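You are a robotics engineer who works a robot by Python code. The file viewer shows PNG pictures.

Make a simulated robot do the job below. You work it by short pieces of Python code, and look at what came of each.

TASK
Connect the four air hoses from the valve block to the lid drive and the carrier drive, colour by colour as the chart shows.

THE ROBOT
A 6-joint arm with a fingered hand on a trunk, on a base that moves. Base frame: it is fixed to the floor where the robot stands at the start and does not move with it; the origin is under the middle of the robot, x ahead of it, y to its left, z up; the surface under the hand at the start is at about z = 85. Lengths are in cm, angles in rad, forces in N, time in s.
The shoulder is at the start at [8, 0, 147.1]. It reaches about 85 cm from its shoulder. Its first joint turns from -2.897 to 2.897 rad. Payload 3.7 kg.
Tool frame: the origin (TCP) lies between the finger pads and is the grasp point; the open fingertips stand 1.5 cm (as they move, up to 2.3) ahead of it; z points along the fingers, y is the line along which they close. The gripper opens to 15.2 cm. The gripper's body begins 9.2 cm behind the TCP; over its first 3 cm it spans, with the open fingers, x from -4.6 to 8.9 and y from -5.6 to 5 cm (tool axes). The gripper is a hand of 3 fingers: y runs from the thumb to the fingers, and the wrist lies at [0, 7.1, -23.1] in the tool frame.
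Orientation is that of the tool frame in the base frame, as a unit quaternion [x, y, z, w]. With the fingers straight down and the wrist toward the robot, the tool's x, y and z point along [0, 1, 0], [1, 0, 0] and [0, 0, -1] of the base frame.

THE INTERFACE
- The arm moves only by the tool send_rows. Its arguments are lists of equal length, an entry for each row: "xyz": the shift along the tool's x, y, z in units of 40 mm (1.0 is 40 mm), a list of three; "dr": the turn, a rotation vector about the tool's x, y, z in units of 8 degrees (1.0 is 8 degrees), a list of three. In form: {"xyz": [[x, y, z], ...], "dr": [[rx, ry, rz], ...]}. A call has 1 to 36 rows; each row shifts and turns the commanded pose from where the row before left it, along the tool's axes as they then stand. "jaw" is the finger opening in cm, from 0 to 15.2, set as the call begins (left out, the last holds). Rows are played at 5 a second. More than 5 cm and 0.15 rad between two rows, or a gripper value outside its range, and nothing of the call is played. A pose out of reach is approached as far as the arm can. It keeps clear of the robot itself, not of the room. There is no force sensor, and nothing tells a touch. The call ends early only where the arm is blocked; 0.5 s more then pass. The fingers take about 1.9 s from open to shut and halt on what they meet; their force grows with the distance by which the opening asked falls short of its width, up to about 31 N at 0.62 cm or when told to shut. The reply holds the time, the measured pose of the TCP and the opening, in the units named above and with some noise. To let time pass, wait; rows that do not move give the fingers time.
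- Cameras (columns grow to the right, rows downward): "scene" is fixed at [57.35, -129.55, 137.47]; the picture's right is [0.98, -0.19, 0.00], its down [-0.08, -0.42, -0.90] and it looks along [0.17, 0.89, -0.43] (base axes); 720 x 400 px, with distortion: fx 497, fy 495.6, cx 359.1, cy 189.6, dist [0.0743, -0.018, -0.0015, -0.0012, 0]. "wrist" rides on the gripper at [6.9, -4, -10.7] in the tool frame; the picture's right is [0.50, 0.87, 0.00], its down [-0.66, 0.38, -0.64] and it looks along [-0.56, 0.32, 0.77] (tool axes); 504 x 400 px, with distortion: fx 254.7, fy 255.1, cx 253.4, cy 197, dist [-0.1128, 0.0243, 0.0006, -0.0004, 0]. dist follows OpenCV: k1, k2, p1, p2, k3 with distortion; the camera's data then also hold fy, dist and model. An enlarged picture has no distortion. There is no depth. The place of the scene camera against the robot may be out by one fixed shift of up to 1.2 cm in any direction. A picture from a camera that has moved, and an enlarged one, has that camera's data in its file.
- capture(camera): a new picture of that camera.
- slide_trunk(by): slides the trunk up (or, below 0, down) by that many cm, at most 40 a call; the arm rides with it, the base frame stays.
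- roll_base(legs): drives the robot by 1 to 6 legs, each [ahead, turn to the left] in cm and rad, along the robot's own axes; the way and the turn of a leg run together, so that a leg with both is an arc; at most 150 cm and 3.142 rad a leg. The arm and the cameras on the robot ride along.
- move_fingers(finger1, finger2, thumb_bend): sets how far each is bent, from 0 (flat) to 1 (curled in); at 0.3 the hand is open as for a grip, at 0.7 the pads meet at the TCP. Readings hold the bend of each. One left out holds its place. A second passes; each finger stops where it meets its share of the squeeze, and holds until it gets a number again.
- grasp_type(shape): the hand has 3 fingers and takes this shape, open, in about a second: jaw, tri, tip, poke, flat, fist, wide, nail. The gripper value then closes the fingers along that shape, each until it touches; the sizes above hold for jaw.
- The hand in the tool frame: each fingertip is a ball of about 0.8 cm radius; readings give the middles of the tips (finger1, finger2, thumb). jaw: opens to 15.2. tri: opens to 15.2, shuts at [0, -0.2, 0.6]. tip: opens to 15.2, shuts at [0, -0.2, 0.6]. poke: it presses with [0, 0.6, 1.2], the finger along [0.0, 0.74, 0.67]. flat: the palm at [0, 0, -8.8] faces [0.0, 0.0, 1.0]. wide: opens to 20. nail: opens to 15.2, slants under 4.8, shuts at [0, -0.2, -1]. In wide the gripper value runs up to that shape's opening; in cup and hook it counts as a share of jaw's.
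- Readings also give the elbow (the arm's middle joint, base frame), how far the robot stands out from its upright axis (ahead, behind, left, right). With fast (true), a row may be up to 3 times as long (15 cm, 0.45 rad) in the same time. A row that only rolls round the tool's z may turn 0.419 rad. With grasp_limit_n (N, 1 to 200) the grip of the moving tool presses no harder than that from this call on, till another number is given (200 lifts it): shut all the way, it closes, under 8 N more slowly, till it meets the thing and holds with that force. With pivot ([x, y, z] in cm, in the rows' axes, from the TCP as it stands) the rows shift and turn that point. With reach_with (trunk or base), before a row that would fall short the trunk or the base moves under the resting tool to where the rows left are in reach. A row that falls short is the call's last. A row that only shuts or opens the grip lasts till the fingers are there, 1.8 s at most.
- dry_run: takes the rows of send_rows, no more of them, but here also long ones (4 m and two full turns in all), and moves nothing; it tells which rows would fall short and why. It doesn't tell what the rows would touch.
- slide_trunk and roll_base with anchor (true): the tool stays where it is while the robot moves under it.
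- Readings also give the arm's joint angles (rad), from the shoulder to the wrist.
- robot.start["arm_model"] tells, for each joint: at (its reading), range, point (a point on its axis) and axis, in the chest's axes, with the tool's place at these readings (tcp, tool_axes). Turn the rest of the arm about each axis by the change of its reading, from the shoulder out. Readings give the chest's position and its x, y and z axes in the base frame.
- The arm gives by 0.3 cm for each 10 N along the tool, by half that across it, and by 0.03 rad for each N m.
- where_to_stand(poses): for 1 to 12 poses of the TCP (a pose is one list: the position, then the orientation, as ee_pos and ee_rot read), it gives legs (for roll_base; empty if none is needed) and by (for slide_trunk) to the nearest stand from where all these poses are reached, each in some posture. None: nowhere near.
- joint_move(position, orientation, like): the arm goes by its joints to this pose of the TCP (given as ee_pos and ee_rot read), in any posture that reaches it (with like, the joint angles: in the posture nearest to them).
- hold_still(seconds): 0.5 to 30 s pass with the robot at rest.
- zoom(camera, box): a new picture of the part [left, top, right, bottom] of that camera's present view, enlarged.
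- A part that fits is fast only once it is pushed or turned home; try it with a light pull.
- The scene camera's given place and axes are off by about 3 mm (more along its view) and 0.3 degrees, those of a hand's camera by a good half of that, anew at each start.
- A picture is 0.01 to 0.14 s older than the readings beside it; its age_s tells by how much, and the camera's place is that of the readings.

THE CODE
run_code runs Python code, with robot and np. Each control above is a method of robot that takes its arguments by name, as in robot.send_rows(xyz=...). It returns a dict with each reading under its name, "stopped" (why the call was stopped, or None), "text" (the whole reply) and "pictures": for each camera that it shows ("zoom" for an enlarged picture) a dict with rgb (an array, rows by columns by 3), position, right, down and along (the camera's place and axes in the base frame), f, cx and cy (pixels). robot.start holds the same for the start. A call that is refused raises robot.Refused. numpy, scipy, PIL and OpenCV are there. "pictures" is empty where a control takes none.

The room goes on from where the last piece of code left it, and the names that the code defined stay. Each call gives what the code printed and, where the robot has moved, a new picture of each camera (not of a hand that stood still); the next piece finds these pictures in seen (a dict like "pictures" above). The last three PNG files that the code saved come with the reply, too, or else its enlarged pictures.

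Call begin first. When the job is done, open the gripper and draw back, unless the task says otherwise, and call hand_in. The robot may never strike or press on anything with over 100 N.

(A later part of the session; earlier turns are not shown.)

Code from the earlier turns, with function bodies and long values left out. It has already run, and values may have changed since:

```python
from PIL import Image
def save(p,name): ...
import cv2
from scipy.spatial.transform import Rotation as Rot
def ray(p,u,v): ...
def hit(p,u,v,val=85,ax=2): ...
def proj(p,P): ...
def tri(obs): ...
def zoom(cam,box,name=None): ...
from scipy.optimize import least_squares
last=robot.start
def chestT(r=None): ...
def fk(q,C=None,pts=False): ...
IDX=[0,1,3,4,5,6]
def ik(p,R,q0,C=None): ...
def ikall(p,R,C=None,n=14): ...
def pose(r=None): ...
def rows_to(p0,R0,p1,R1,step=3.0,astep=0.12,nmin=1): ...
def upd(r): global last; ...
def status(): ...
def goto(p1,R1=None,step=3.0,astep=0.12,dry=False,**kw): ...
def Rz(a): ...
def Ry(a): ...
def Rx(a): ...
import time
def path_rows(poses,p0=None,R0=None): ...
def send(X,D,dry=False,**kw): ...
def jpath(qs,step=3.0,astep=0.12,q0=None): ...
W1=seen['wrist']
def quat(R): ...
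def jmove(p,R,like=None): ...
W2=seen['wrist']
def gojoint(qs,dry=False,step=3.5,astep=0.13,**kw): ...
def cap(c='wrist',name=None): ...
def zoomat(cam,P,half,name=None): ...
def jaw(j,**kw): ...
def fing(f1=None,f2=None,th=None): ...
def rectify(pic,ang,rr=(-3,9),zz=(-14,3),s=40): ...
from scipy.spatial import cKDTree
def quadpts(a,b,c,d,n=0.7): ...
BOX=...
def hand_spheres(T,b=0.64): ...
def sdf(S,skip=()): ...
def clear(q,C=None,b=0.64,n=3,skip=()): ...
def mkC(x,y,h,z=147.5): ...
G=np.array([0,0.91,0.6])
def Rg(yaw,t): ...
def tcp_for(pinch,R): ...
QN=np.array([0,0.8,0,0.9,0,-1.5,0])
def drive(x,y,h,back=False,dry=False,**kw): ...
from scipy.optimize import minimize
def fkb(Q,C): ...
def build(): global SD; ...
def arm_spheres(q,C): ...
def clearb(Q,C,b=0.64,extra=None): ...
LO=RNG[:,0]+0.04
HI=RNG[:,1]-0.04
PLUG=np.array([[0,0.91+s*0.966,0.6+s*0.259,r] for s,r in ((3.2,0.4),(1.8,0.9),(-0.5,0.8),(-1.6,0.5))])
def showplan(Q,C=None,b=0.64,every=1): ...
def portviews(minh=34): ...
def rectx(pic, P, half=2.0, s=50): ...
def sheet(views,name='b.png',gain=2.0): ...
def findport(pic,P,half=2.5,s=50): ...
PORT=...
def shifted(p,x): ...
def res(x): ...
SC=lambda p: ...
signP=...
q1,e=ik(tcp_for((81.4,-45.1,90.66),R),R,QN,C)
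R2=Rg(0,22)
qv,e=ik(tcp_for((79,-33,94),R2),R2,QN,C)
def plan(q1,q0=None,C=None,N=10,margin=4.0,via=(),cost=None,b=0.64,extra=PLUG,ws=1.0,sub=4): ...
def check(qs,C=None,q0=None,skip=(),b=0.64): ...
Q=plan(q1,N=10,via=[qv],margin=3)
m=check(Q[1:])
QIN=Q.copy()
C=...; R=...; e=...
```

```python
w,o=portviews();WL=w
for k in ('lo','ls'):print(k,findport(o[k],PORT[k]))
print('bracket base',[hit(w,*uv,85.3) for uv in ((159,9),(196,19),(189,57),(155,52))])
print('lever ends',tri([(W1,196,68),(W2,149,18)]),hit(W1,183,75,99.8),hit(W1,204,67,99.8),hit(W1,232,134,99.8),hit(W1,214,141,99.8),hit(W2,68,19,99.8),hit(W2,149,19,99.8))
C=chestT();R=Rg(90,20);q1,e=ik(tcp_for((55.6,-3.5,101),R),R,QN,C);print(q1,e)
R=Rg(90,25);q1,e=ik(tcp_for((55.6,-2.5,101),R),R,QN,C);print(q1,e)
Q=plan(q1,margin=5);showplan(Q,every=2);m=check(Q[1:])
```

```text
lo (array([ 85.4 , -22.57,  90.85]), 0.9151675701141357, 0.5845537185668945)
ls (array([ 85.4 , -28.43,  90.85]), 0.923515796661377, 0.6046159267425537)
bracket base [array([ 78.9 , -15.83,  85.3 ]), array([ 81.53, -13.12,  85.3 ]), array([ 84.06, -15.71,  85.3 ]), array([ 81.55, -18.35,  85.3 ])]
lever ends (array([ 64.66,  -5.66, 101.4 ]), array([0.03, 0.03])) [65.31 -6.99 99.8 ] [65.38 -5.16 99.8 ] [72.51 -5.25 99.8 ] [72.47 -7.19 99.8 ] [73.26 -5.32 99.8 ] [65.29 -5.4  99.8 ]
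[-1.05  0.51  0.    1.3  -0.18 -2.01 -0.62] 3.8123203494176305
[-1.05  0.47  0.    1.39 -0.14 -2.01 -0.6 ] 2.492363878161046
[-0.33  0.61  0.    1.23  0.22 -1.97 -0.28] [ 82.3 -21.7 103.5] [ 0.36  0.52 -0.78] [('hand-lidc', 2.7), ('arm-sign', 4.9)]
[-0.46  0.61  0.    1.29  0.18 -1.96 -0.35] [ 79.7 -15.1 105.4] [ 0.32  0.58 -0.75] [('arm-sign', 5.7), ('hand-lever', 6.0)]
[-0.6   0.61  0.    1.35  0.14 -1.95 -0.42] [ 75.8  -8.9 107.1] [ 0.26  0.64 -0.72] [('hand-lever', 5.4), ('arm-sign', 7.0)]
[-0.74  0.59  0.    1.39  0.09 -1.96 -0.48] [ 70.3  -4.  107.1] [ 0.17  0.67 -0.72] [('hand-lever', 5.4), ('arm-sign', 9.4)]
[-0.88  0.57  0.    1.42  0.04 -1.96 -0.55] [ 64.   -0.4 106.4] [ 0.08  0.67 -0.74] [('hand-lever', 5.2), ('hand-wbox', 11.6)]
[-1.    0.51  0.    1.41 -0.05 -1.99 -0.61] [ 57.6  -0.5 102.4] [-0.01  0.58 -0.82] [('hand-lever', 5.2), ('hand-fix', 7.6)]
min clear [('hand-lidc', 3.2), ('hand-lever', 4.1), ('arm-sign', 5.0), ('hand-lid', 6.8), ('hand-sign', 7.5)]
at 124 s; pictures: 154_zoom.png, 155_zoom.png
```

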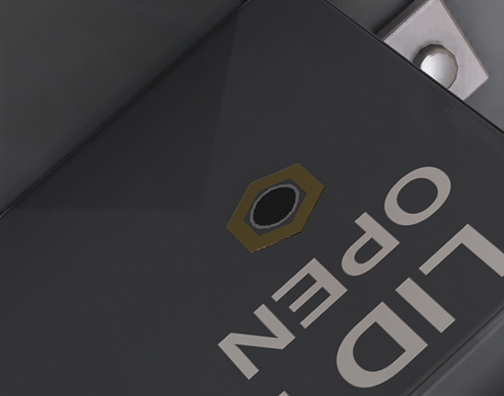

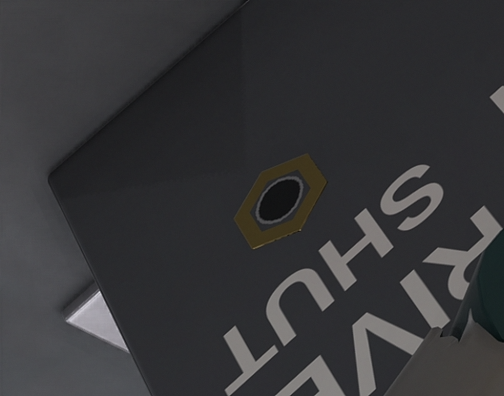

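```python
BOX.update(lever=((64.3,74),(-7.6,-4.8),(94,101.7)),brk=((79,84.1),(-18.4,-13),(85,90.5)));build()
R=Rg(90,28);q1,e=ik(tcp_for((55.6,-0.5,100),R),R,QN,C);print(q1,e)
q1[5]=max(q1[5],-1.97)
Q=plan(q1,margin=5);m=check(Q[1:])
if m>2.5:
    gojoint(Q[1:],step=2.5)
    fing(0.6,0.6,0.88)
    RA=zoomat('wrist',(57.5,-4,85.9),70,'a.png')
```

```text
[-1.06  0.51  0.    1.33 -0.11 -2.01 -0.56] 0.5039363488687615
min clear [('hand-lidc', 3.2), ('hand-lever', 4.8), ('arm-sign', 5.0), ('hand-fix', 6.3), ('hand-lid', 6.8)]
p [56.15 -0.68 99.93] z [ 0.02  0.51 -0.86] x [-1.   -0.01 -0.03] open 1.66 q [-1.06  0.51  0.    1.33 -0.11 -1.97 -0.56] base [25.38, -46.49, -0.01] chest z 147.78
[0.6, 0.6, 0.9] [[2.37, 1.42, 0.64], [-2.4, 1.44, 0.61], [0.01, 1.99, -2.31]] 2.27
at 131 s; pictures: scene, wrist, a.png
```

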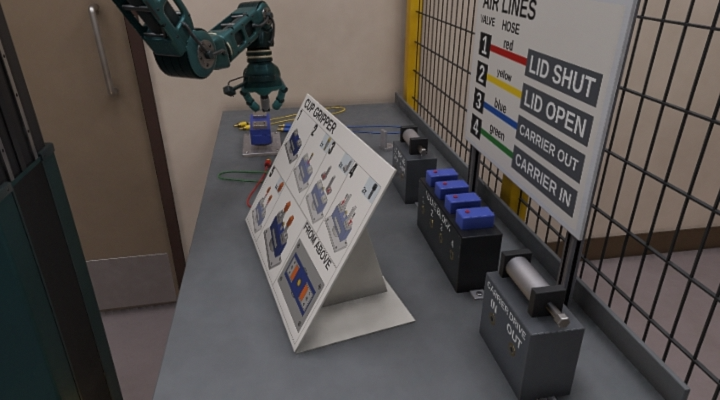

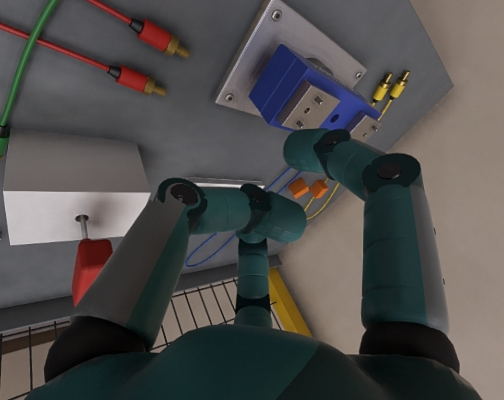

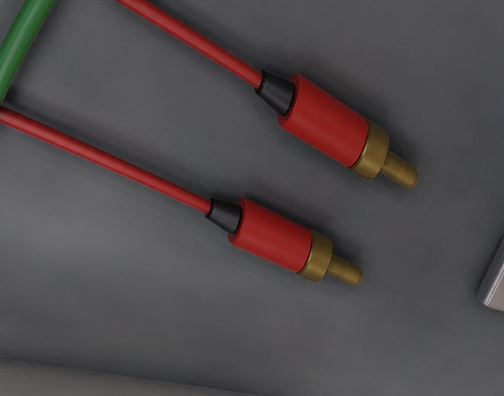

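```python
def cart(P,R,step=2.0,minclear=0.8,b=0.62,skip=('table',),dry=False,**kw):
    # straight line of the pinch point, checked in the model first
    p0,R0=pose();g0=p0+R0@G;q=np.array(last['joint angles']);rv=Rot.from_matrix(R0.T@R).as_rotvec()
    n=int(max(1,np.ceil(np.linalg.norm(np.array(P)-g0)/step),np.ceil(np.linalg.norm(rv)/0.1)));poses=[];worst=('',99);emax=0
    for s in np.linspace(0,1,n+1)[1:]:
        Rs=R0@Rot.from_rotvec(rv*s).as_matrix();ps=g0+(np.array(P)-g0)*s-Rs@G;poses.append((ps,Rs))
        q,e=ik(ps,Rs,q);emax=max(emax,e);c=clear(q,None,b,1,skip)[0]
        if c[1]<worst[1]:worst=c
    print('cart: worst',worst,'ikerr',round(emax,2),'q',q)
    if dry:return
    if worst[1]<minclear or emax>0.25:raise RuntimeError('not run')
    X,D=path_rows(poses);r=send(X,D,**kw);p,R=pose();print('  pinch',p+R@G,'ang err',np.degrees(Rot.from_matrix(poses[-1][1]@R.T).as_rotvec()));return r
print(hit(RA,412,180,85.85),hit(RA,378,153,85.85),hit(RA,292,102,85.85))
upd(robot.slide_trunk(by=-3));status()
cart((55.6,-3,92),Rg(90,16))
RB=zoomat('wrist',(57,-3,85.9),60,'a.png')
```

```text
[55.87  0.13 85.85] [55.51 -1.19 85.85] [55.19 -3.87 85.85]
p [56.07 -0.62 97.12] z [ 0.02  0.51 -0.86] x [-1.   -0.01 -0.03] open 1.96 q [-1.06  0.51  0.    1.33 -0.11 -1.96 -0.55] base [25.38, -46.49, -0.01] chest z 145.18
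cart: worst ('hand-lever', 3.7) ikerr 0.0 q [-1.09  0.59  0.    1.02 -0.21 -1.98 -0.53]
  pinch [55.58 -2.98 91.84] ang err [ 0.02 -0.07 -0.36]
at 133 s; pictures: scene, wrist, a.png
```

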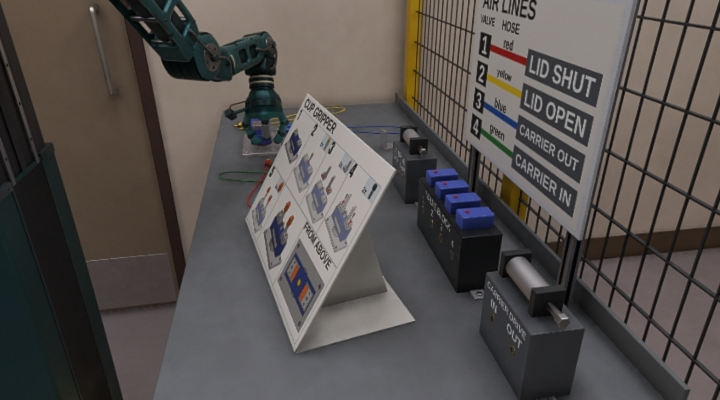

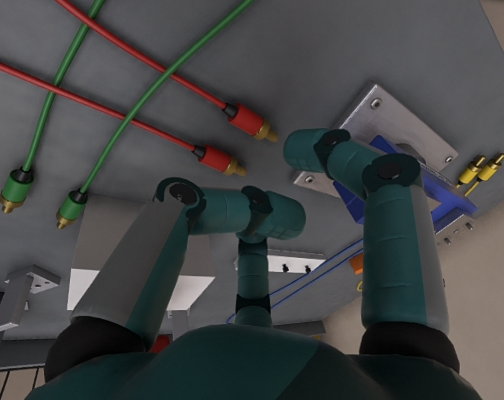

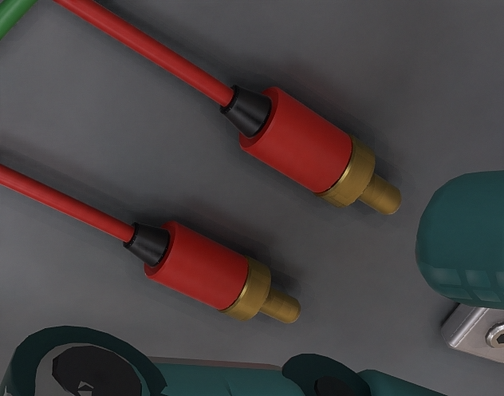

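```python
from scipy.spatial import ConvexHull
DIM=dict(Lp=1.3,rp=0.35,Lc=0.5,rc=0.87,Ls=3.0,rs=0.8)
HUE=dict(red=(0,14),green=(125,30),blue=(222,18),yellow=(52,12))
def classes(pic,col):
    im=cv2.GaussianBlur(pic['rgb'].astype(np.float32)/255,(0,0),0.8);hsv=cv2.cvtColor(im,cv2.COLOR_RGB2HSV);H,S,V=hsv[...,0],hsv[...,1],hsv[...,2]
    dh=lambda h:np.abs((H-h+180)%360-180)
    sat=np.clip((S-0.22)/0.2,0,1)*np.clip((V-0.05)/0.04,0,1)
    br=sat*np.clip((20-dh(40))/6,0,1);h,w=HUE[col];co=sat*np.clip((w+4-dh(h))/6,0,1)
    teal=(dh(180)<22)&(S>0.25)
    teal=cv2.morphologyEx(teal.astype(np.uint8),cv2.MORPH_OPEN,np.ones((5,5),np.uint8));teal=cv2.dilate(teal,np.ones((7,7),np.uint8))
    if col=='yellow':br=co=np.maximum(br,co)
    return br,co,1.0-teal
def pz(pic,P):
    d=P-pic['position'];z=d@pic['along'];return np.stack([d@pic['right']/z*pic['f']+pic['cx'],d@pic['down']/z*pic['f']+pic['cy']],-1)
TH=np.linspace(0,2*np.pi,40,endpoint=False)
def segs(D):return [((D['Lp'],D['rp']-0.08),(D['Lp']-0.1,D['rp']),(0,D['rp']),1),((0,D['rc']),(-D['Lc'],D['rc']),1),((-D['Lc']-0.06,D['rs']),(-D['Ls']+0.05,D['rs']),(-D['Ls'],D['rs']-0.05),2),((-D['Ls'],0.5),(-D['Ls']-0.85,0.3),0),((-D['Ls']-0.85,0.18),(-D['Ls']-1.3,0.18),2)]
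def hulls(pic,c,a,D=None):
    D=D or DIM;u=np.cross(a,[0.13,0.21,0.97]);u/=np.linalg.norm(u);v=np.cross(a,u);ring=np.cos(TH)[:,None]*u+np.sin(TH)[:,None]*v
    out=[];sc=(pic['position']-c)@a
    for sg in segs(D):
        pts=np.vstack([c+s*a+r*ring for s,r in sg[:-1]]);uv=pz(pic,pts)
        lo,hi=sg[-2][0],sg[0][0]
        out.append((max(lo-sc,sc-hi,0),cv2.convexHull((uv*16).round().astype(np.int32))[:,0],sg[-1]))
    return sorted(out,key=lambda x:-x[0])
def render(pic,c,a,col,D=None):
    H,W=pic['rgb'].shape[:2];im=np.zeros((H,W,3),np.uint8)
    for _,h,k in hulls(pic,c,a,D):
        cl=(0,0,0) if k==0 else ((255,255,0) if col=='yellow' else ((255,0,0) if k==1 else (0,255,0)))
        cv2.fillConvexPoly(im,h,cl,cv2.LINE_AA,4)
    return im
def dirv(yaw,pit):
    y,p=np.radians(yaw),np.radians(pit);return np.array([np.cos(y)*np.cos(p),np.sin(y)*np.cos(p),np.sin(p)])
def overlay(pic,c,a,D=None,gain=1.3):
    im=np.ascontiguousarray(np.clip(pic['rgb']*gain,0,255).astype(np.uint8))
    for _,h,k in hulls(pic,c,a,D):cv2.polylines(im,[h],True,(0,255,255),1,cv2.LINE_AA,4)
    return im
def fitplug(pics,col,x0,sig,dims=False,prior=None,masks=None):
    # x = centre of the collar's front face, yaw, pitch of the pin's direction
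    x0=np.array(x0,float);sig=np.array(sig,float);CL=[classes(p,col) for p in pics];keys=list(DIM)
    x=np.r_[x0,[DIM[k] for k in keys]] if dims else x0.copy()
    unit=np.r_[0.1,0.1,0.1,2,2,[0.05]*6][:len(x)]
    for blur in (0.25,0.1,0.03):
        pre=[]
        for i,(p,(br,co,w)) in enumerate(zip(pics,CL)):
            ppc=p['f']/np.linalg.norm(x[:3]-p['position']);m=np.zeros(br.shape,np.uint8)
            for _,h,k in hulls(p,x[:3],dirv(x[3],x[4])):
                if not(k==2 and _ is None):cv2.fillConvexPoly(m,h,1,cv2.LINE_8,4)
            k=int(ppc*(0.2+blur*2))*2+1;m=cv2.dilate(m,cv2.getStructuringElement(cv2.MORPH_ELLIPSE,(k,k)))*w
            if masks and masks[i] is not None:m=m*masks[i]
            ys,xs=np.nonzero(m)
            if len(ys)==0:continue
            sl=(slice(ys.min(),ys.max()+1),slice(xs.min(),xs.max()+1))
            pre.append((p,sl,m[sl].astype(np.float32),np.dstack([br,co])[sl].astype(np.float32),max(0.7,blur*ppc),ppc))
        def res(y):
            xx=y*unit;D=dict(zip(keys,xx[5:])) if dims else None;out=[]
            for p,sl,m,ob,sg,ppc in pre:
                r=render(p,xx[:3],dirv(xx[3],xx[4]),col,D)[sl][...,:2].astype(np.float32)/255
                d=cv2.GaussianBlur((r-ob)*m[...,None],(0,0),sg);st=max(1,int(sg))
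                out.append(d[::st,::st].ravel()*st/ppc*40)
            out.append((xx[:5]-x0)/sig)
            if prior:out.append(prior(xx))
            return np.concatenate(out)
        def jac(y):
            h=max(0.25,blur*3);return np.array([(res(y+h*e)-res(y-h*e))/(2*h) for e in np.eye(len(y))]).T
        s=least_squares(res,x/unit,jac,max_nfev=12);x=s.x*unit
    return x,s.cost
t0=time.time()
x,c=fitplug([RA,RB],'red',[55.55,-1.1,85.85,82,0],[1,1,0.3,20,3],dims=True);print(x,c,time.time()-t0)
D=dict(zip(DIM,x[5:]))
Image.fromarray(np.hstack([overlay(p,x[:3],dirv(x[3],x[4]),D) for p in (RA,RB)])).save('a.png')
```

```text
[55.68 -1.08 85.55 81.79  3.57  1.36  0.33  0.65  0.76  2.84  0.77] 990.1509331467552 3.490154504776001
at 133 s; pictures: a.png
```

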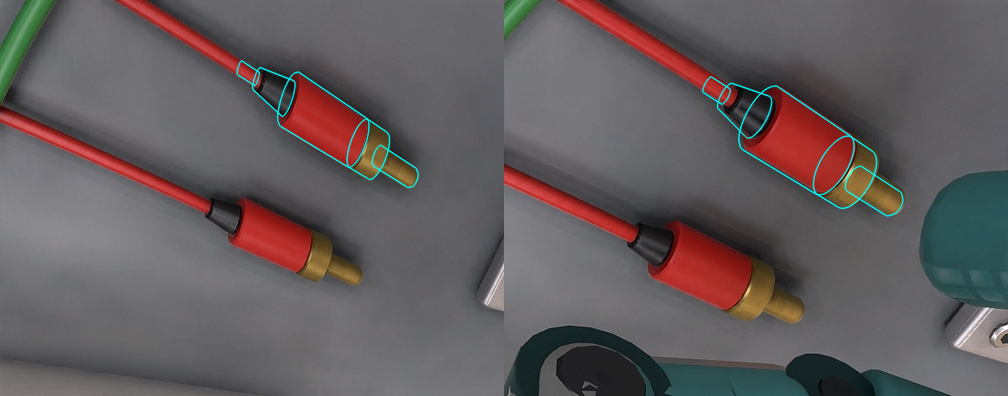

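```python
DIM.update(Lp=1.35,rp=0.33,Lc=0.6,rc=0.76,Ls=2.82,rs=0.76)
xp=x[:5].copy();a=dirv(xp[3],0);gp=xp[:3]-2.0*a
R=Rg(xp[3],15)
fing(0.61,0.61,None)
cart((gp[0],gp[1],88.2),R);RC=zoomat('wrist',xp[:3],70)
x,c=fitplug([RA,RB,RC],'red',xp,[1,1,0.3,20,3]);print(x,c)
gp=x[:3]-2.0*dirv(x[3],0);R=Rg(x[3],15)
cart((gp[0],gp[1],86.3),R,step=0.7)
RD_=zoomat('wrist',xp[:3],70)
Image.fromarray(np.hstack([overlay(p,x[:3],dirv(x[3],x[4])) for p in (RC,RD_)])).save('a.png')
```

```text
[0.61, 0.61, 0.9] [[2.16, 1.31, 0.63], [-2.23, 1.3, 0.63], [0.03, 2.01, -1.93]] 1.89
cart: worst ('hand-lever', 3.8) ikerr 0.0 q [-1.1   0.64  0.    0.79 -0.14 -1.84 -0.34]
  pinch [55.74 -3.09 88.17] ang err [0.25 0.01 0.35]
[55.68 -1.11 85.55 82.13  4.3 ] 1098.0736732995688
cart: worst ('hand-lever', 3.8) ikerr 0.0 q [-1.1   0.67  0.    0.65 -0.14 -1.73 -0.33]
  pinch [55.2  -3.07 86.43] ang err [-0.31  0.11  0.24]
at 136 s; pictures: scene, wrist, a.png
```

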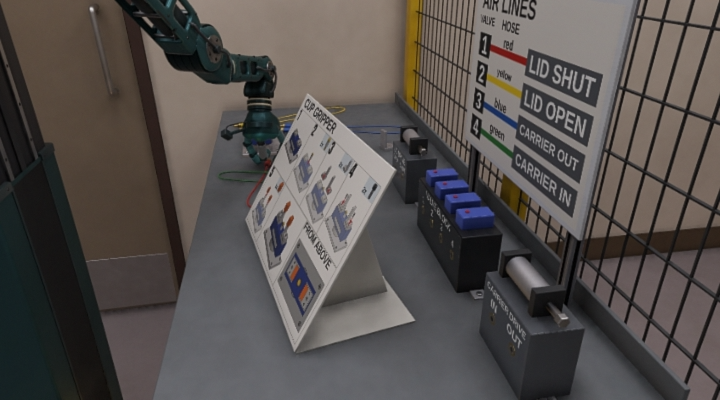

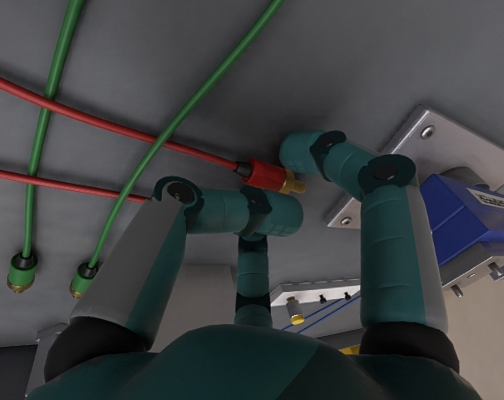

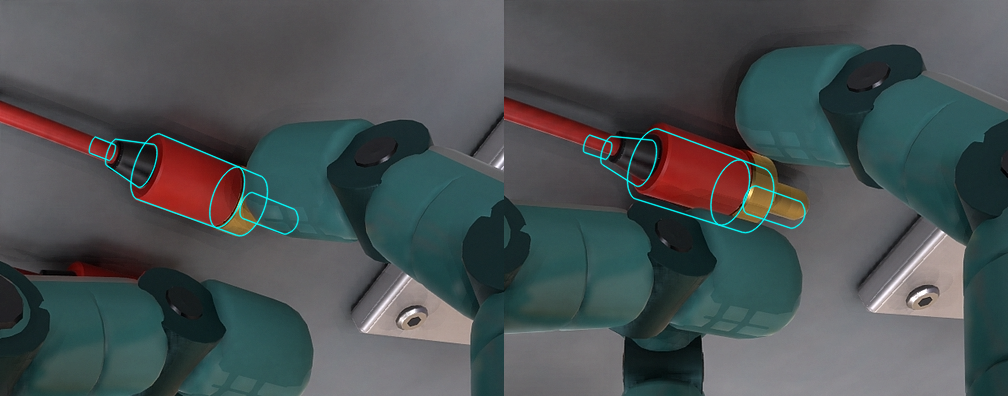

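```python
L=[];LC=[];LQ=[]
for i in range(8):
    r=upd(robot.hold_still(seconds=0.5));p,R_=pose();L.append(np.r_[p+R_@G,np.degrees(Rot.from_matrix(R_@R.T).as_rotvec())]);T=fk(np.array(r['joint angles']));LQ.append(T[:3,3]+T[:3,:3]@G)
    LC.append(cap('wrist')['position'])
print(np.array(L));print(np.array(LC));print(np.array(LQ))
r=robot.capture(camera='wrist');print(r.keys(),r['text'])
```

```text
[[55.19 -3.07 86.44  0.31 -0.11 -0.24]
 [55.19 -3.09 86.43  0.31 -0.11 -0.24]
 [55.19 -3.09 86.43  0.31 -0.11 -0.24]
 [55.19 -3.08 86.43  0.31 -0.11 -0.24]
 [55.19 -3.09 86.43  0.31 -0.11 -0.24]
 [55.19 -3.09 86.43  0.31 -0.11 -0.24]
 [55.19 -3.09 86.43  0.31 -0.11 -0.24]
 [55.19 -3.09 86.43  0.31 -0.11 -0.24]]
[[47.05 -9.57 95.86]
 [47.05 -9.58 95.85]
 [47.05 -9.58 95.85]
 [47.05 -9.57 95.85]
 [47.05 -9.58 95.85]
 [47.05 -9.58 95.85]
 [47.05 -9.58 95.85]
 [47.05 -9.58 95.85]]
[[55.17 -3.   86.4 ]
 [55.17 -3.   86.4 ]
 [55.17 -2.99 86.4 ]
 [55.17 -2.99 86.4 ]
 [55.17 -2.99 86.4 ]
 [55.17 -2.99 86.4 ]
 [55.17 -2.99 86.4 ]
 [55.17 -2.99 86.4 ]]
dict_keys(['stopped', 'text', 'taken', 'pictures']) taken
at 140 s; pictures: scene, wrist
```

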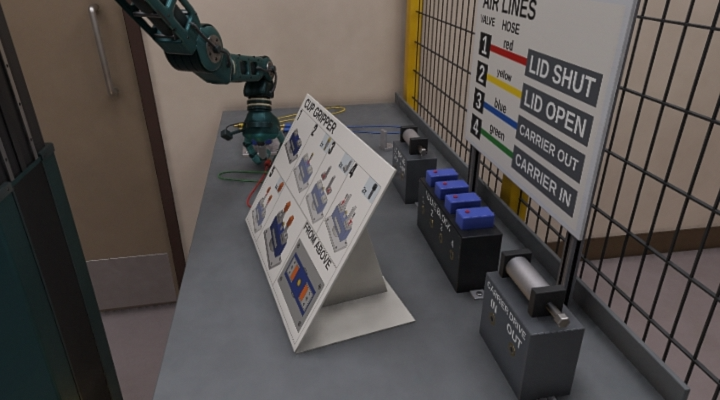

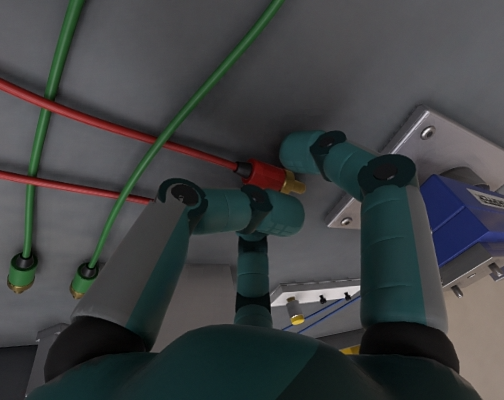

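```python
fing(None,None,1.0)
RE=zoomat('wrist',xp[:3],60)
x2,c=fitplug([RE],'red',x,[1,1,0.03,20,1]);print(x2,c)
x3,c=fitplug([RE],'red',x,[1,1,1,20,10]);print(x3,c)
im=overlay(RE,x2[:3],dirv(x2[3],x2[4]));p,R_=pose()
for f in last['fingertips'][:2]:
    P=p+R_@np.array(f);u,v=pz(RE,P);cv2.circle(im,(int(u),int(v)),int(0.8*RE['f']/np.linalg.norm(P-RE['position'])),(255,255,0),1)
Image.fromarray(im).resize((1008,792)).save('a.png')
```

```text
[0.61, 0.61, 0.99] [[2.16, 1.31, 0.63], [-2.23, 1.3, 0.63], [0.03, 2.92, -4.04]] 3.85
[55.44 -1.16 85.53 82.38  2.73] 242.5697318580431
[55.46 -1.15 85.5  82.46  2.82] 246.9963992103961
at 141 s; pictures: scene, wrist, a.png
```

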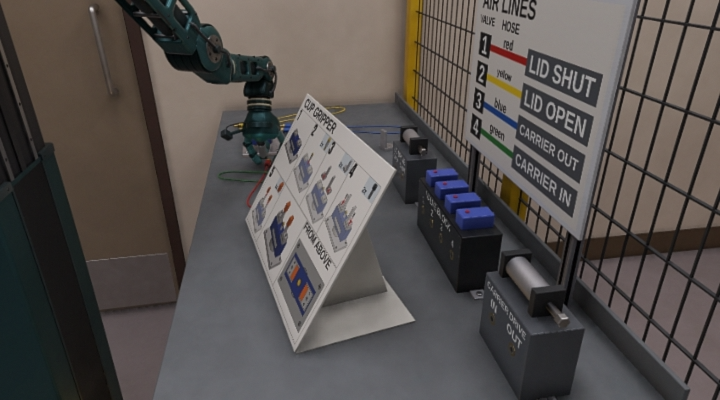

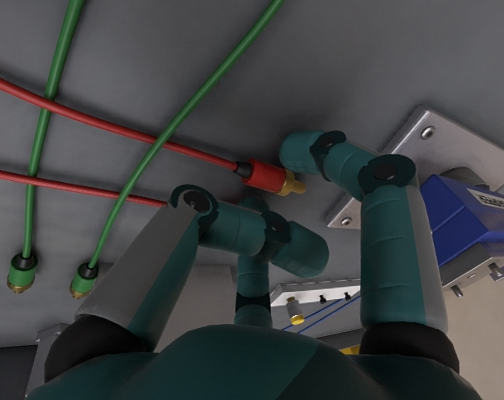

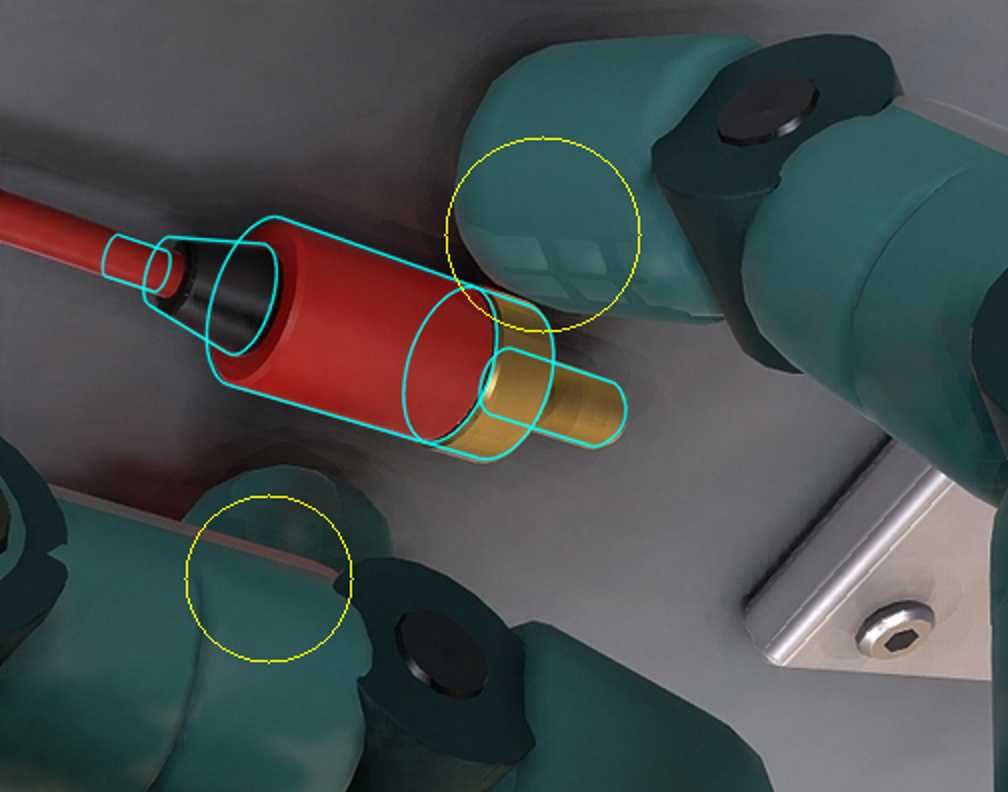

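```python
def pinch():
    p,R=pose();return p+R@G
def nudge(d,rv=(0,0,0),n=1,piv=None,**kw):
    p,R=pose();x=(R.T@np.array(d,float)/4/n).tolist();r_=(R.T@np.array(rv,float)/8/n).tolist()
    r=upd(robot.send_rows(xyz=[x]*n,dr=[r_]*n,pivot=[float(a) for a in (G if piv is None else piv)],**kw))
    return r
for i in range(4):
    nudge((0,0,-0.2));print(pinch(),last['fingertips'][:2])
```

```text
[55.18 -3.11 86.16] [[2.16, 1.31, 0.63], [-2.23, 1.3, 0.63]]
[55.2  -2.99 86.04] [[2.16, 1.31, 0.63], [-2.23, 1.3, 0.63]]
[55.23 -2.97 86.02] [[2.16, 1.31, 0.63], [-2.23, 1.3, 0.63]]
[55.22 -2.94 86.02] [[2.09, 1.21, 0.67], [-2.23, 1.31, 0.77]]
at 143 s; pictures: scene, wrist
```

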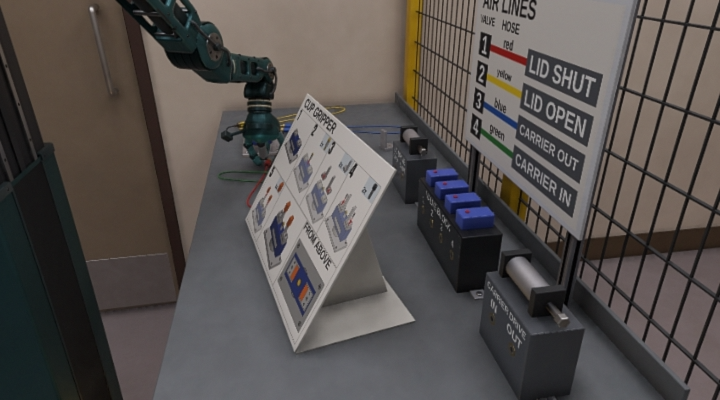

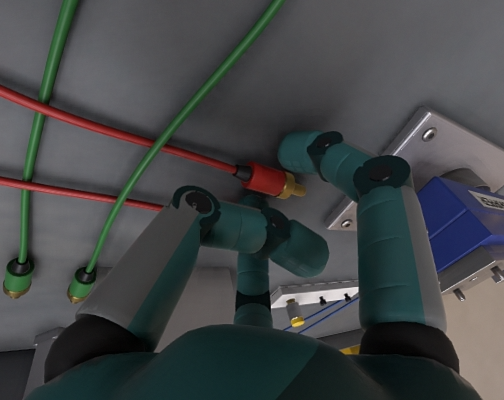

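```python
nudge((0,-0.1,0.42));print(pinch())
r=fing(0.7,0.7,None);print(r['text'])
print(pinch())
RF=zoomat('wrist',xp[:3],60,'a.png')
```

```text
[55.15 -3.14 86.05]
[0.64, 0.66, 0.99] [[1.45, 0.8, 1.15], [-1.12, 0.61, 0.9], [0.02, 2.84, -4.07]] 4.15
t: 145.1
ee_pos: [54.96, -4.13, 86.85]
ee_rot: [0.069, 0.988, 0.136, 0.009]
opening: 4.15
shape: fingers
bend: [0.64, 0.66, 0.99]
fingertips: [[1.45, 0.8, 1.15], [-1.12, 0.61, 0.9], [0.02, 2.84, -4.07]]
joint angles: [-1.1, 0.654, 0.0, 0.698, -0.138, -1.756, -0.339]
elbow: [43.8, -25.33, 119.99]
trunk travel left (down, up): [-80.9, 3.1]
robot x, y, heading: [25.38, -46.49, -0.01]
stands out: [34.9, 26.8, 48.9, 30.4]
chest position: [24.71, -46.39, 144.92]
chest axes: [[1.0, -0.0068, 0.001], [0.0068, 1.0, 0.0013], [-0.0011, -0.0013, 1.0]]
[55.1  -3.1  86.52]
at 145 s; pictures: scene, wrist, a.png
```

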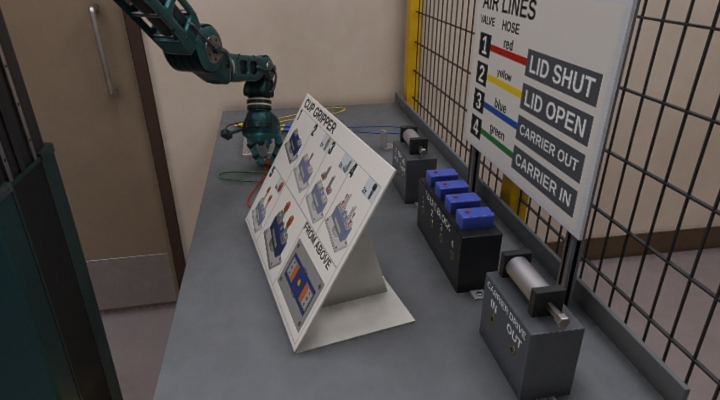

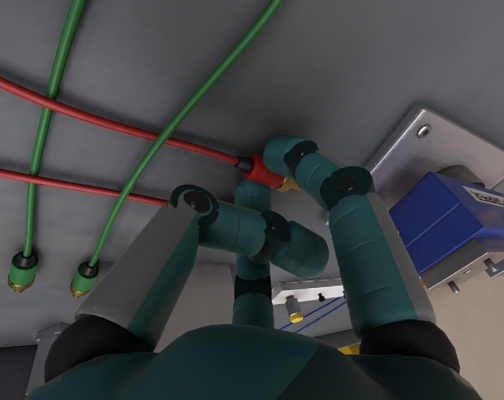

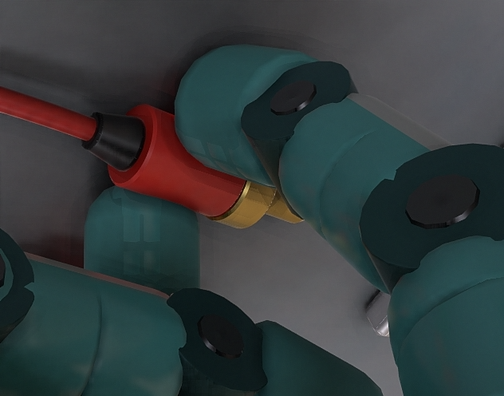

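```python
nudge((0,0,2.2),n=4);print(pinch(),last['fingertips'])
RG=zoomat('wrist',pinch()+[0,1.5,0],60)
xg,c=fitplug([RG],'red',np.r_[pinch()+[0.3,2,-0.3],82,0],[0.5,0.5,0.5,10,20]);print(xg,c)
SG=SC(zoomat('scene',pinch(),33))
Image.fromarray(overlay(RG,xg[:3],dirv(xg[3],xg[4]))).resize((1008,792)).save('a.png');save(SG,'b.png')
```

```text
[55.13 -3.18 88.18] [[1.38, 0.79, 1.16], [-1.12, 0.61, 0.9], [0.09, 2.84, -3.89]]
[55.7  -1.25 86.94 76.02  4.63] 185.7135915919217
at 146 s; pictures: scene, wrist, a.png, b.png
```

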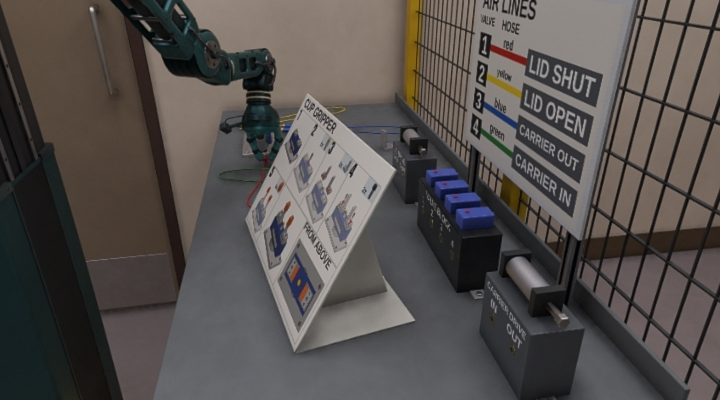

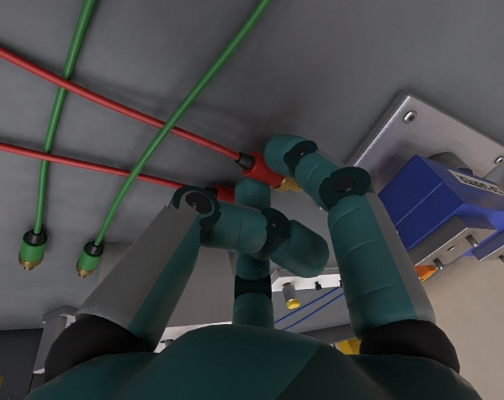

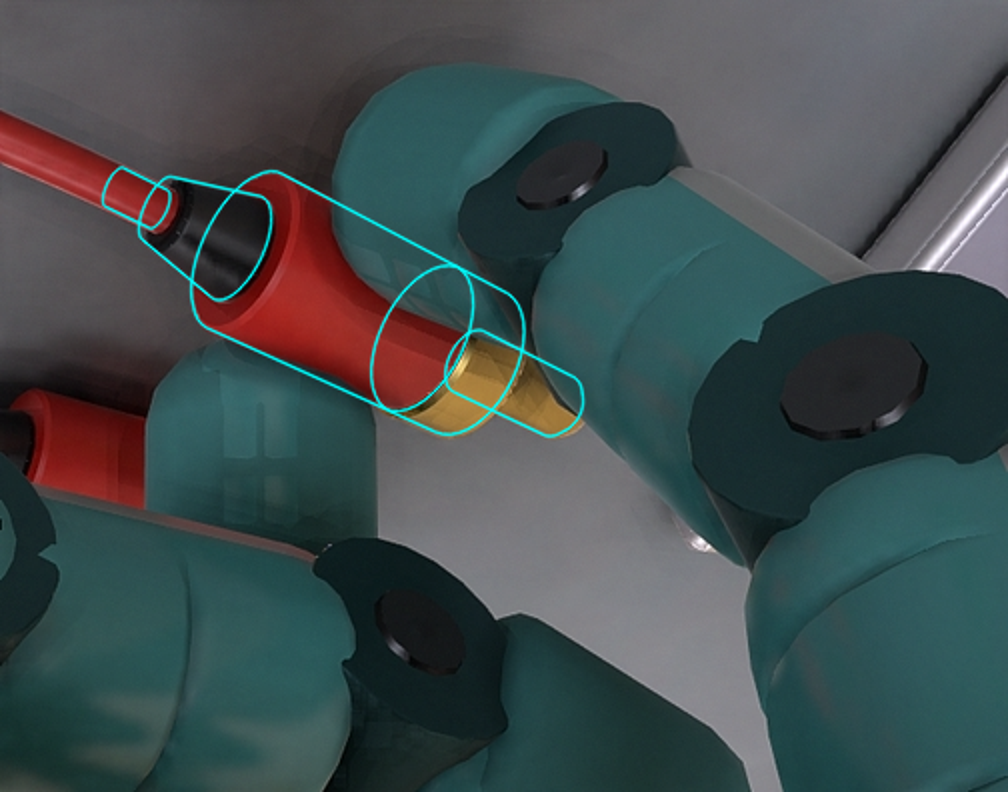

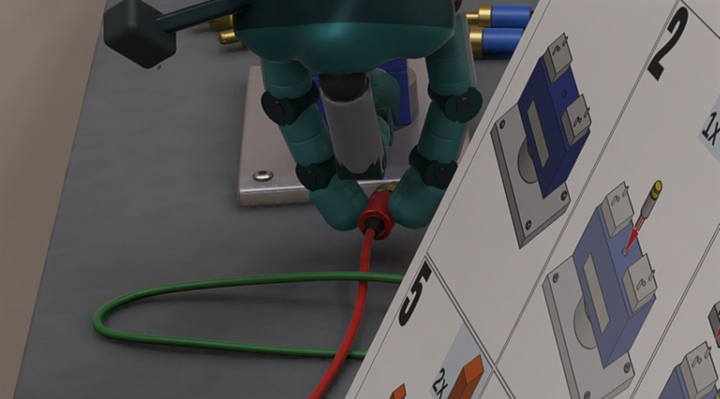

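```python
xg2,c=fitplug([RG,SG],'red',xg,[0.5,0.5,0.5,10,20]);print(xg2,c)
p,R_=pose()
def intool(x):
    p,R_=pose();c=R_.T@(x[:3]-p);a=R_.T@dirv(x[3],x[4]);return c,a
c_,a_=intool(xg2);print('in tool',c_,a_,'at pinch',c_-2*a_,'tilt',np.degrees(np.arcsin(a_[2])))
im=overlay(SG,xg2[:3],dirv(xg2[3],xg2[4]))
for f in last['fingertips'][:2]:
    P=p+R_@np.array(f);u,v=pz(SG,P);cv2.circle(im,(int(u),int(v)),int(0.8*SG['f']/np.linalg.norm(P-SG['position'])),(255,255,0),1)
Image.fromarray(im[140:300,260:500]).resize((960,640),Image.BICUBIC).save('a.png')
Image.fromarray(SG['rgb'][140:300,260:500]).resize((960,640),Image.BICUBIC).save('b.png')
```

```text
[55.38 -1.61 87.28 74.08  0.89] 793.5140125538978
in tool [-0.02  2.2   1.89] [-0.14  0.96  0.25] at pinch [0.26 0.29 1.4 ] tilt 14.299955354489674
at 146 s; pictures: a.png, b.png
```

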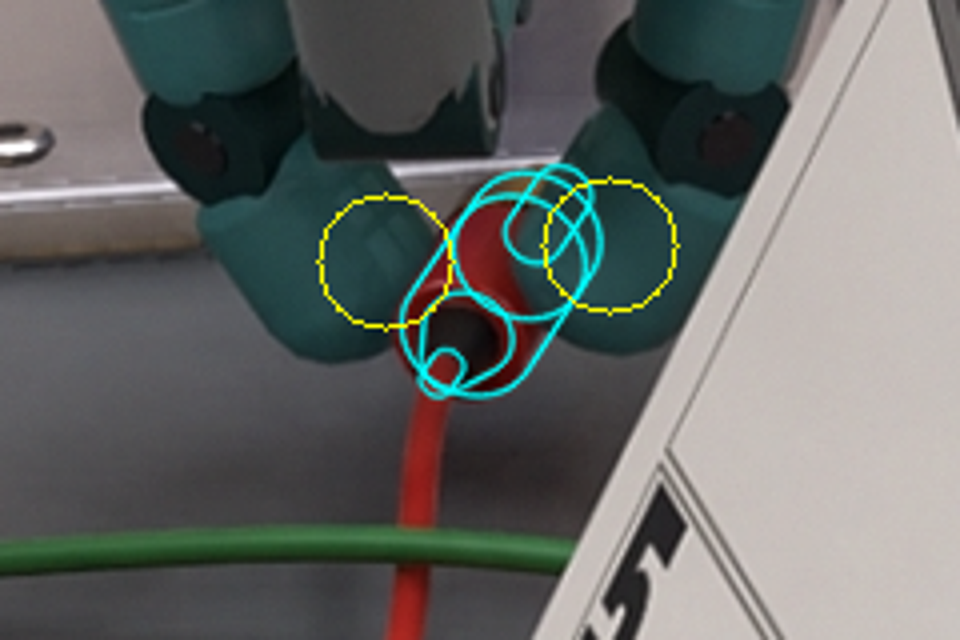

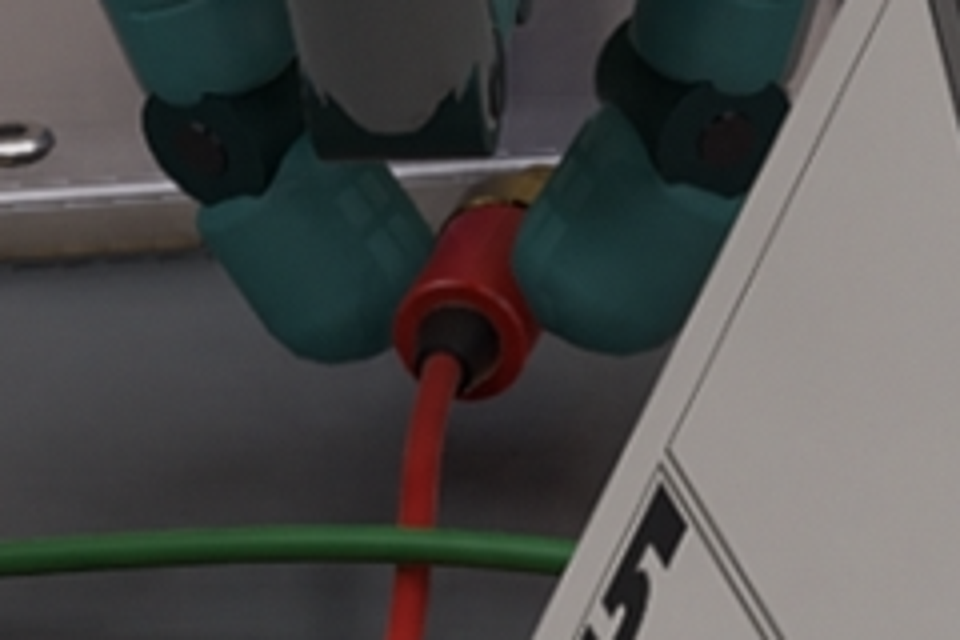

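```python
cart((57,1,95),Rg(82,22),step=1.5,b=0.65)
cart((61,8,102),Rg(80,35),step=1.5,b=0.65)
def inhand(col,x0=None,show='a.png'):
    global CT,AT_
    p,R_=pose();c=p+R_@CT;a=R_@AT_
    Z=zoomat('wrist',c-1.2*a,55)
    # fit in the tool frame, so that any hand pose will do
    Zt=dict(Z);Zt['position']=R_.T@(Z['position']-p)
    for k in ('right','down','along'):Zt[k]=R_.T@Z[k]
    x0=np.r_[CT,np.degrees(np.arctan2(AT_[1],AT_[0])),np.degrees(np.arcsin(AT_[2]))]
    x,cs=fitplug([Zt],col,x0,[0.1,0.3,0.1,5,10])
    print('in hand',x,round(cs))
    if show:Image.fromarray(overlay(Zt,x[:3],dirv(x[3],x[4]))).save(show)
    return x
CT,AT_=c_,a_
x=inhand('red')
Z=zoom('scene',[200,90,340,220]);save(Z,'b.png')
```

```text
cart: worst ('hand-lever', 3.6) ikerr 0.0 q [-1.09  0.66  0.    1.01 -0.12 -1.96 -0.38]
  pinch [57.03  1.06 94.97] ang err [ 0.29  0.07 -0.04]
cart: worst ('hand-fix', 1.9) ikerr 0.0 q [-1.05  0.79  0.    0.98 -0.03 -1.85 -0.36]
  pinch [ 60.97   8.09 101.99] ang err [-0.4  0.2 -0.2]
in hand [-0.39  2.46  2.2  97.08 10.69] 160
at 150 s; pictures: scene, wrist, a.png, b.png
```

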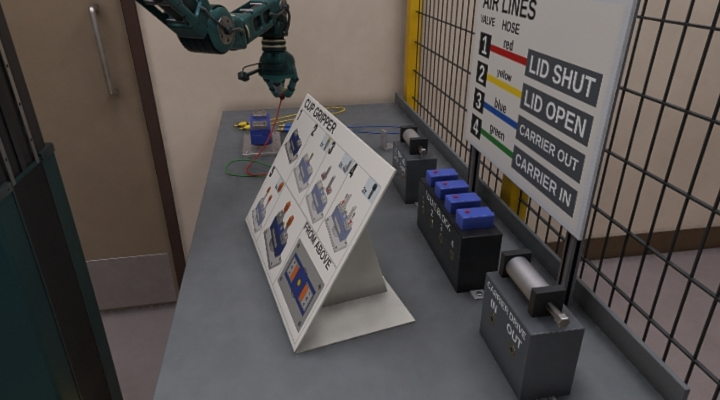

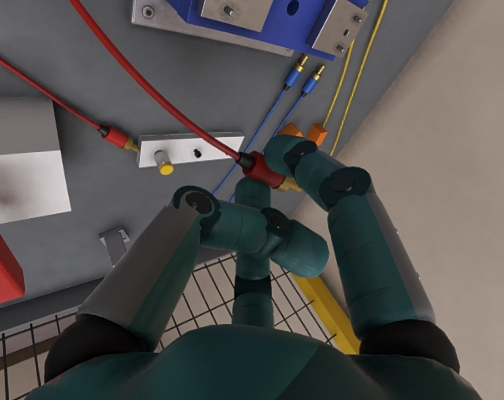

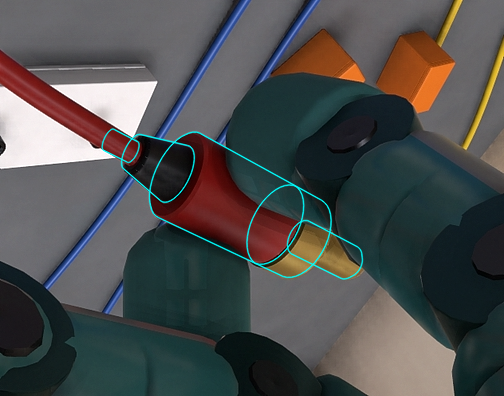

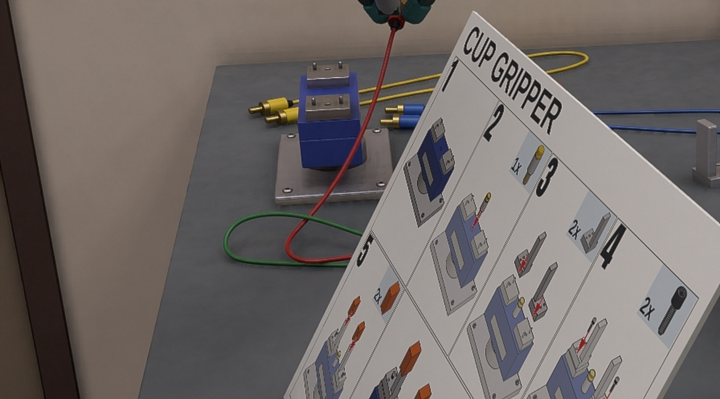

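```python
w=seen['wrist'];s_=SC(Z)
print('R1',hit(w,138,151,85.8),hit(w,103,131,85.8),'hose',hit(w,0,63,85.3))
print('holder top corners now',[hit(w,*uv,86.2) for uv in ((140,138),(139,169),(244,135))])
print('holder before',[hit(W2,*uv,86.2) for uv in ((155,90),(132,91),(167,163),(147,163))])
print('red apex',hit(s_,288,250,85.3),hit(s_,320,262,85.3),'green',hit(s_,226,243,85.3),hit(s_,240,260,85.3),hit(s_,345,265,85.3))
Z=zoom('wrist',[60,80,260,200]);save(Z,'a.png')
```

```text
R1 [72.56  6.3  85.8 ] [69.6  2.7 85.8] hose [63.61 -4.03 85.3 ]
holder top corners now [array([70.4 ,  6.25, 86.2 ]), array([75.02,  6.48, 86.2 ]), array([70.62, 20.09, 86.2 ])]
holder before [array([70.91,  6.31, 86.2 ]), array([74.82,  6.61, 86.2 ]), array([70.98, 20.67, 86.2 ]), array([75.06, 20.92, 86.2 ])]
red apex [49.6  -6.73 85.3 ] [52.29 -9.78 85.3 ] green [44.31 -4.21 85.3 ] [45.67 -8.12 85.3 ] [ 54.35 -10.79  85.3 ]
at 150 s; pictures: a.png
```

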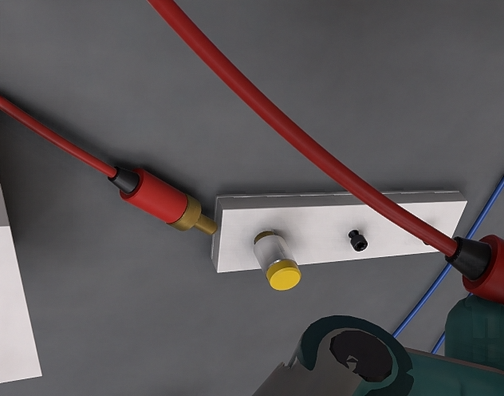

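```python
cart((60,11,114),Rg(78,50),step=1.5,b=0.65)
Z=zoom('scene',[190,40,370,220]);save(Z,'b.png')
```

```text
cart: worst ('hand-fix', 5.8) ikerr 0.0 q [-1.07  0.76  0.    1.4   0.06 -1.99 -0.27]
  pinch [ 60.17  10.93 114.08] ang err [ 0.14 -0.3   0.03]
at 153 s; pictures: scene, wrist, b.png
```

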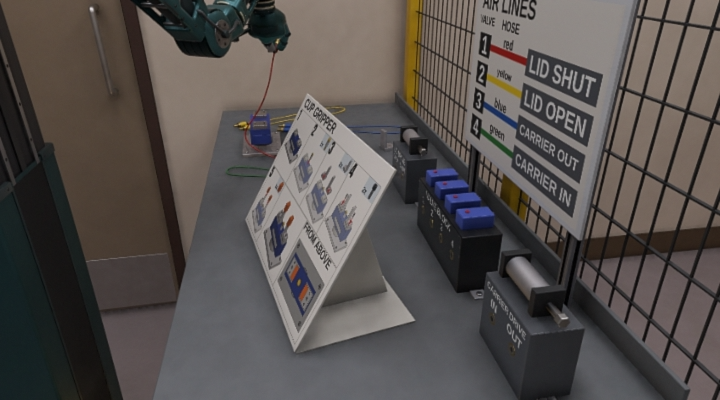

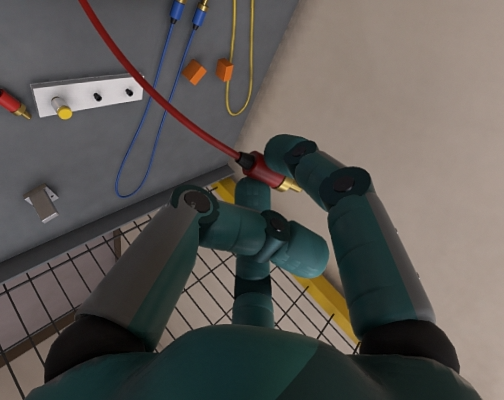

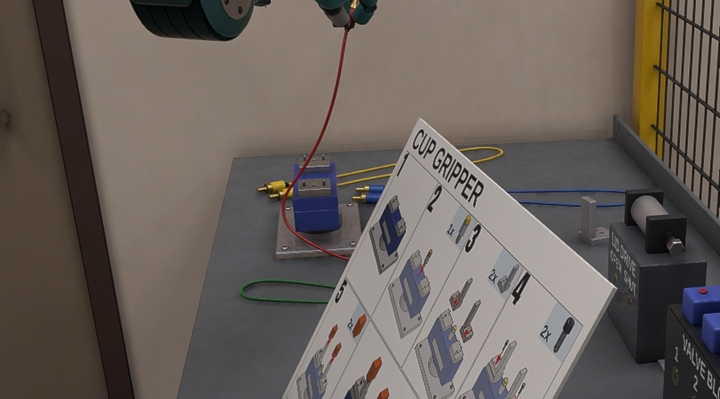

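```python
cart((64,10,130),Rg(70,70),step=1.5,b=0.65)
Z=zoom('scene',[170,0,390,200]);save(Z,'a.png')
cart((66,8,148),Rg(62,92),step=1.5,b=0.65)
upd(robot.hold_still(seconds=1))
Z=zoom('scene',[170,0,390,200]);save(Z,'b.png')
```

```text
cart: worst ('hand-lever', 16.2) ikerr 0.62 q [-1.    0.8   0.    1.75  0.13 -2.01 -0.14]
Traceback (most recent call last):
  File "code53", line 2, in <module>
    cart((64,10,130),Rg(70,70),step=1.5,b=0.65)
    ~~~~^^^^^^^^^^^^^^^^^^^^^^^^^^^^^^^^^^^^^^^
  File "code41", line 12, in cart
    if worst[1]<minclear or emax>0.25:raise RuntimeError('not run')
                                      ^^^^^^^^^^^^^^^^^^^^^^^^^^^^^
RuntimeError: not run
at 153 s; pictures: none, as the robot has not moved
```

```python
cart((64,11,130),Rg(70,76),step=1.5,b=0.65)
Z=zoom('scene',[170,0,390,200]);save(Z,'a.png')
cart((66,9,148),Rg(62,100),step=1.5,b=0.65)
upd(robot.hold_still(seconds=1))
Z=zoom('scene',[170,0,390,200]);save(Z,'b.png')
```

```text
cart: worst ('hand-lever', 16.2) ikerr 0.0 q [-1.01  0.76  0.    1.76  0.14 -1.9  -0.13]
  pinch [ 63.83  11.01 129.96] ang err [0.21 0.14 0.16]
cart: worst ('arm-sign', 16.3) ikerr 0.0 q [-1.01  0.89  0.    1.94  0.07 -1.78 -0.03]
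  pinch [ 66.02   8.87 148.06] ang err [-0.16 -0.18 -0.17]
at 160 s; pictures: scene, wrist, a.png, b.png
```

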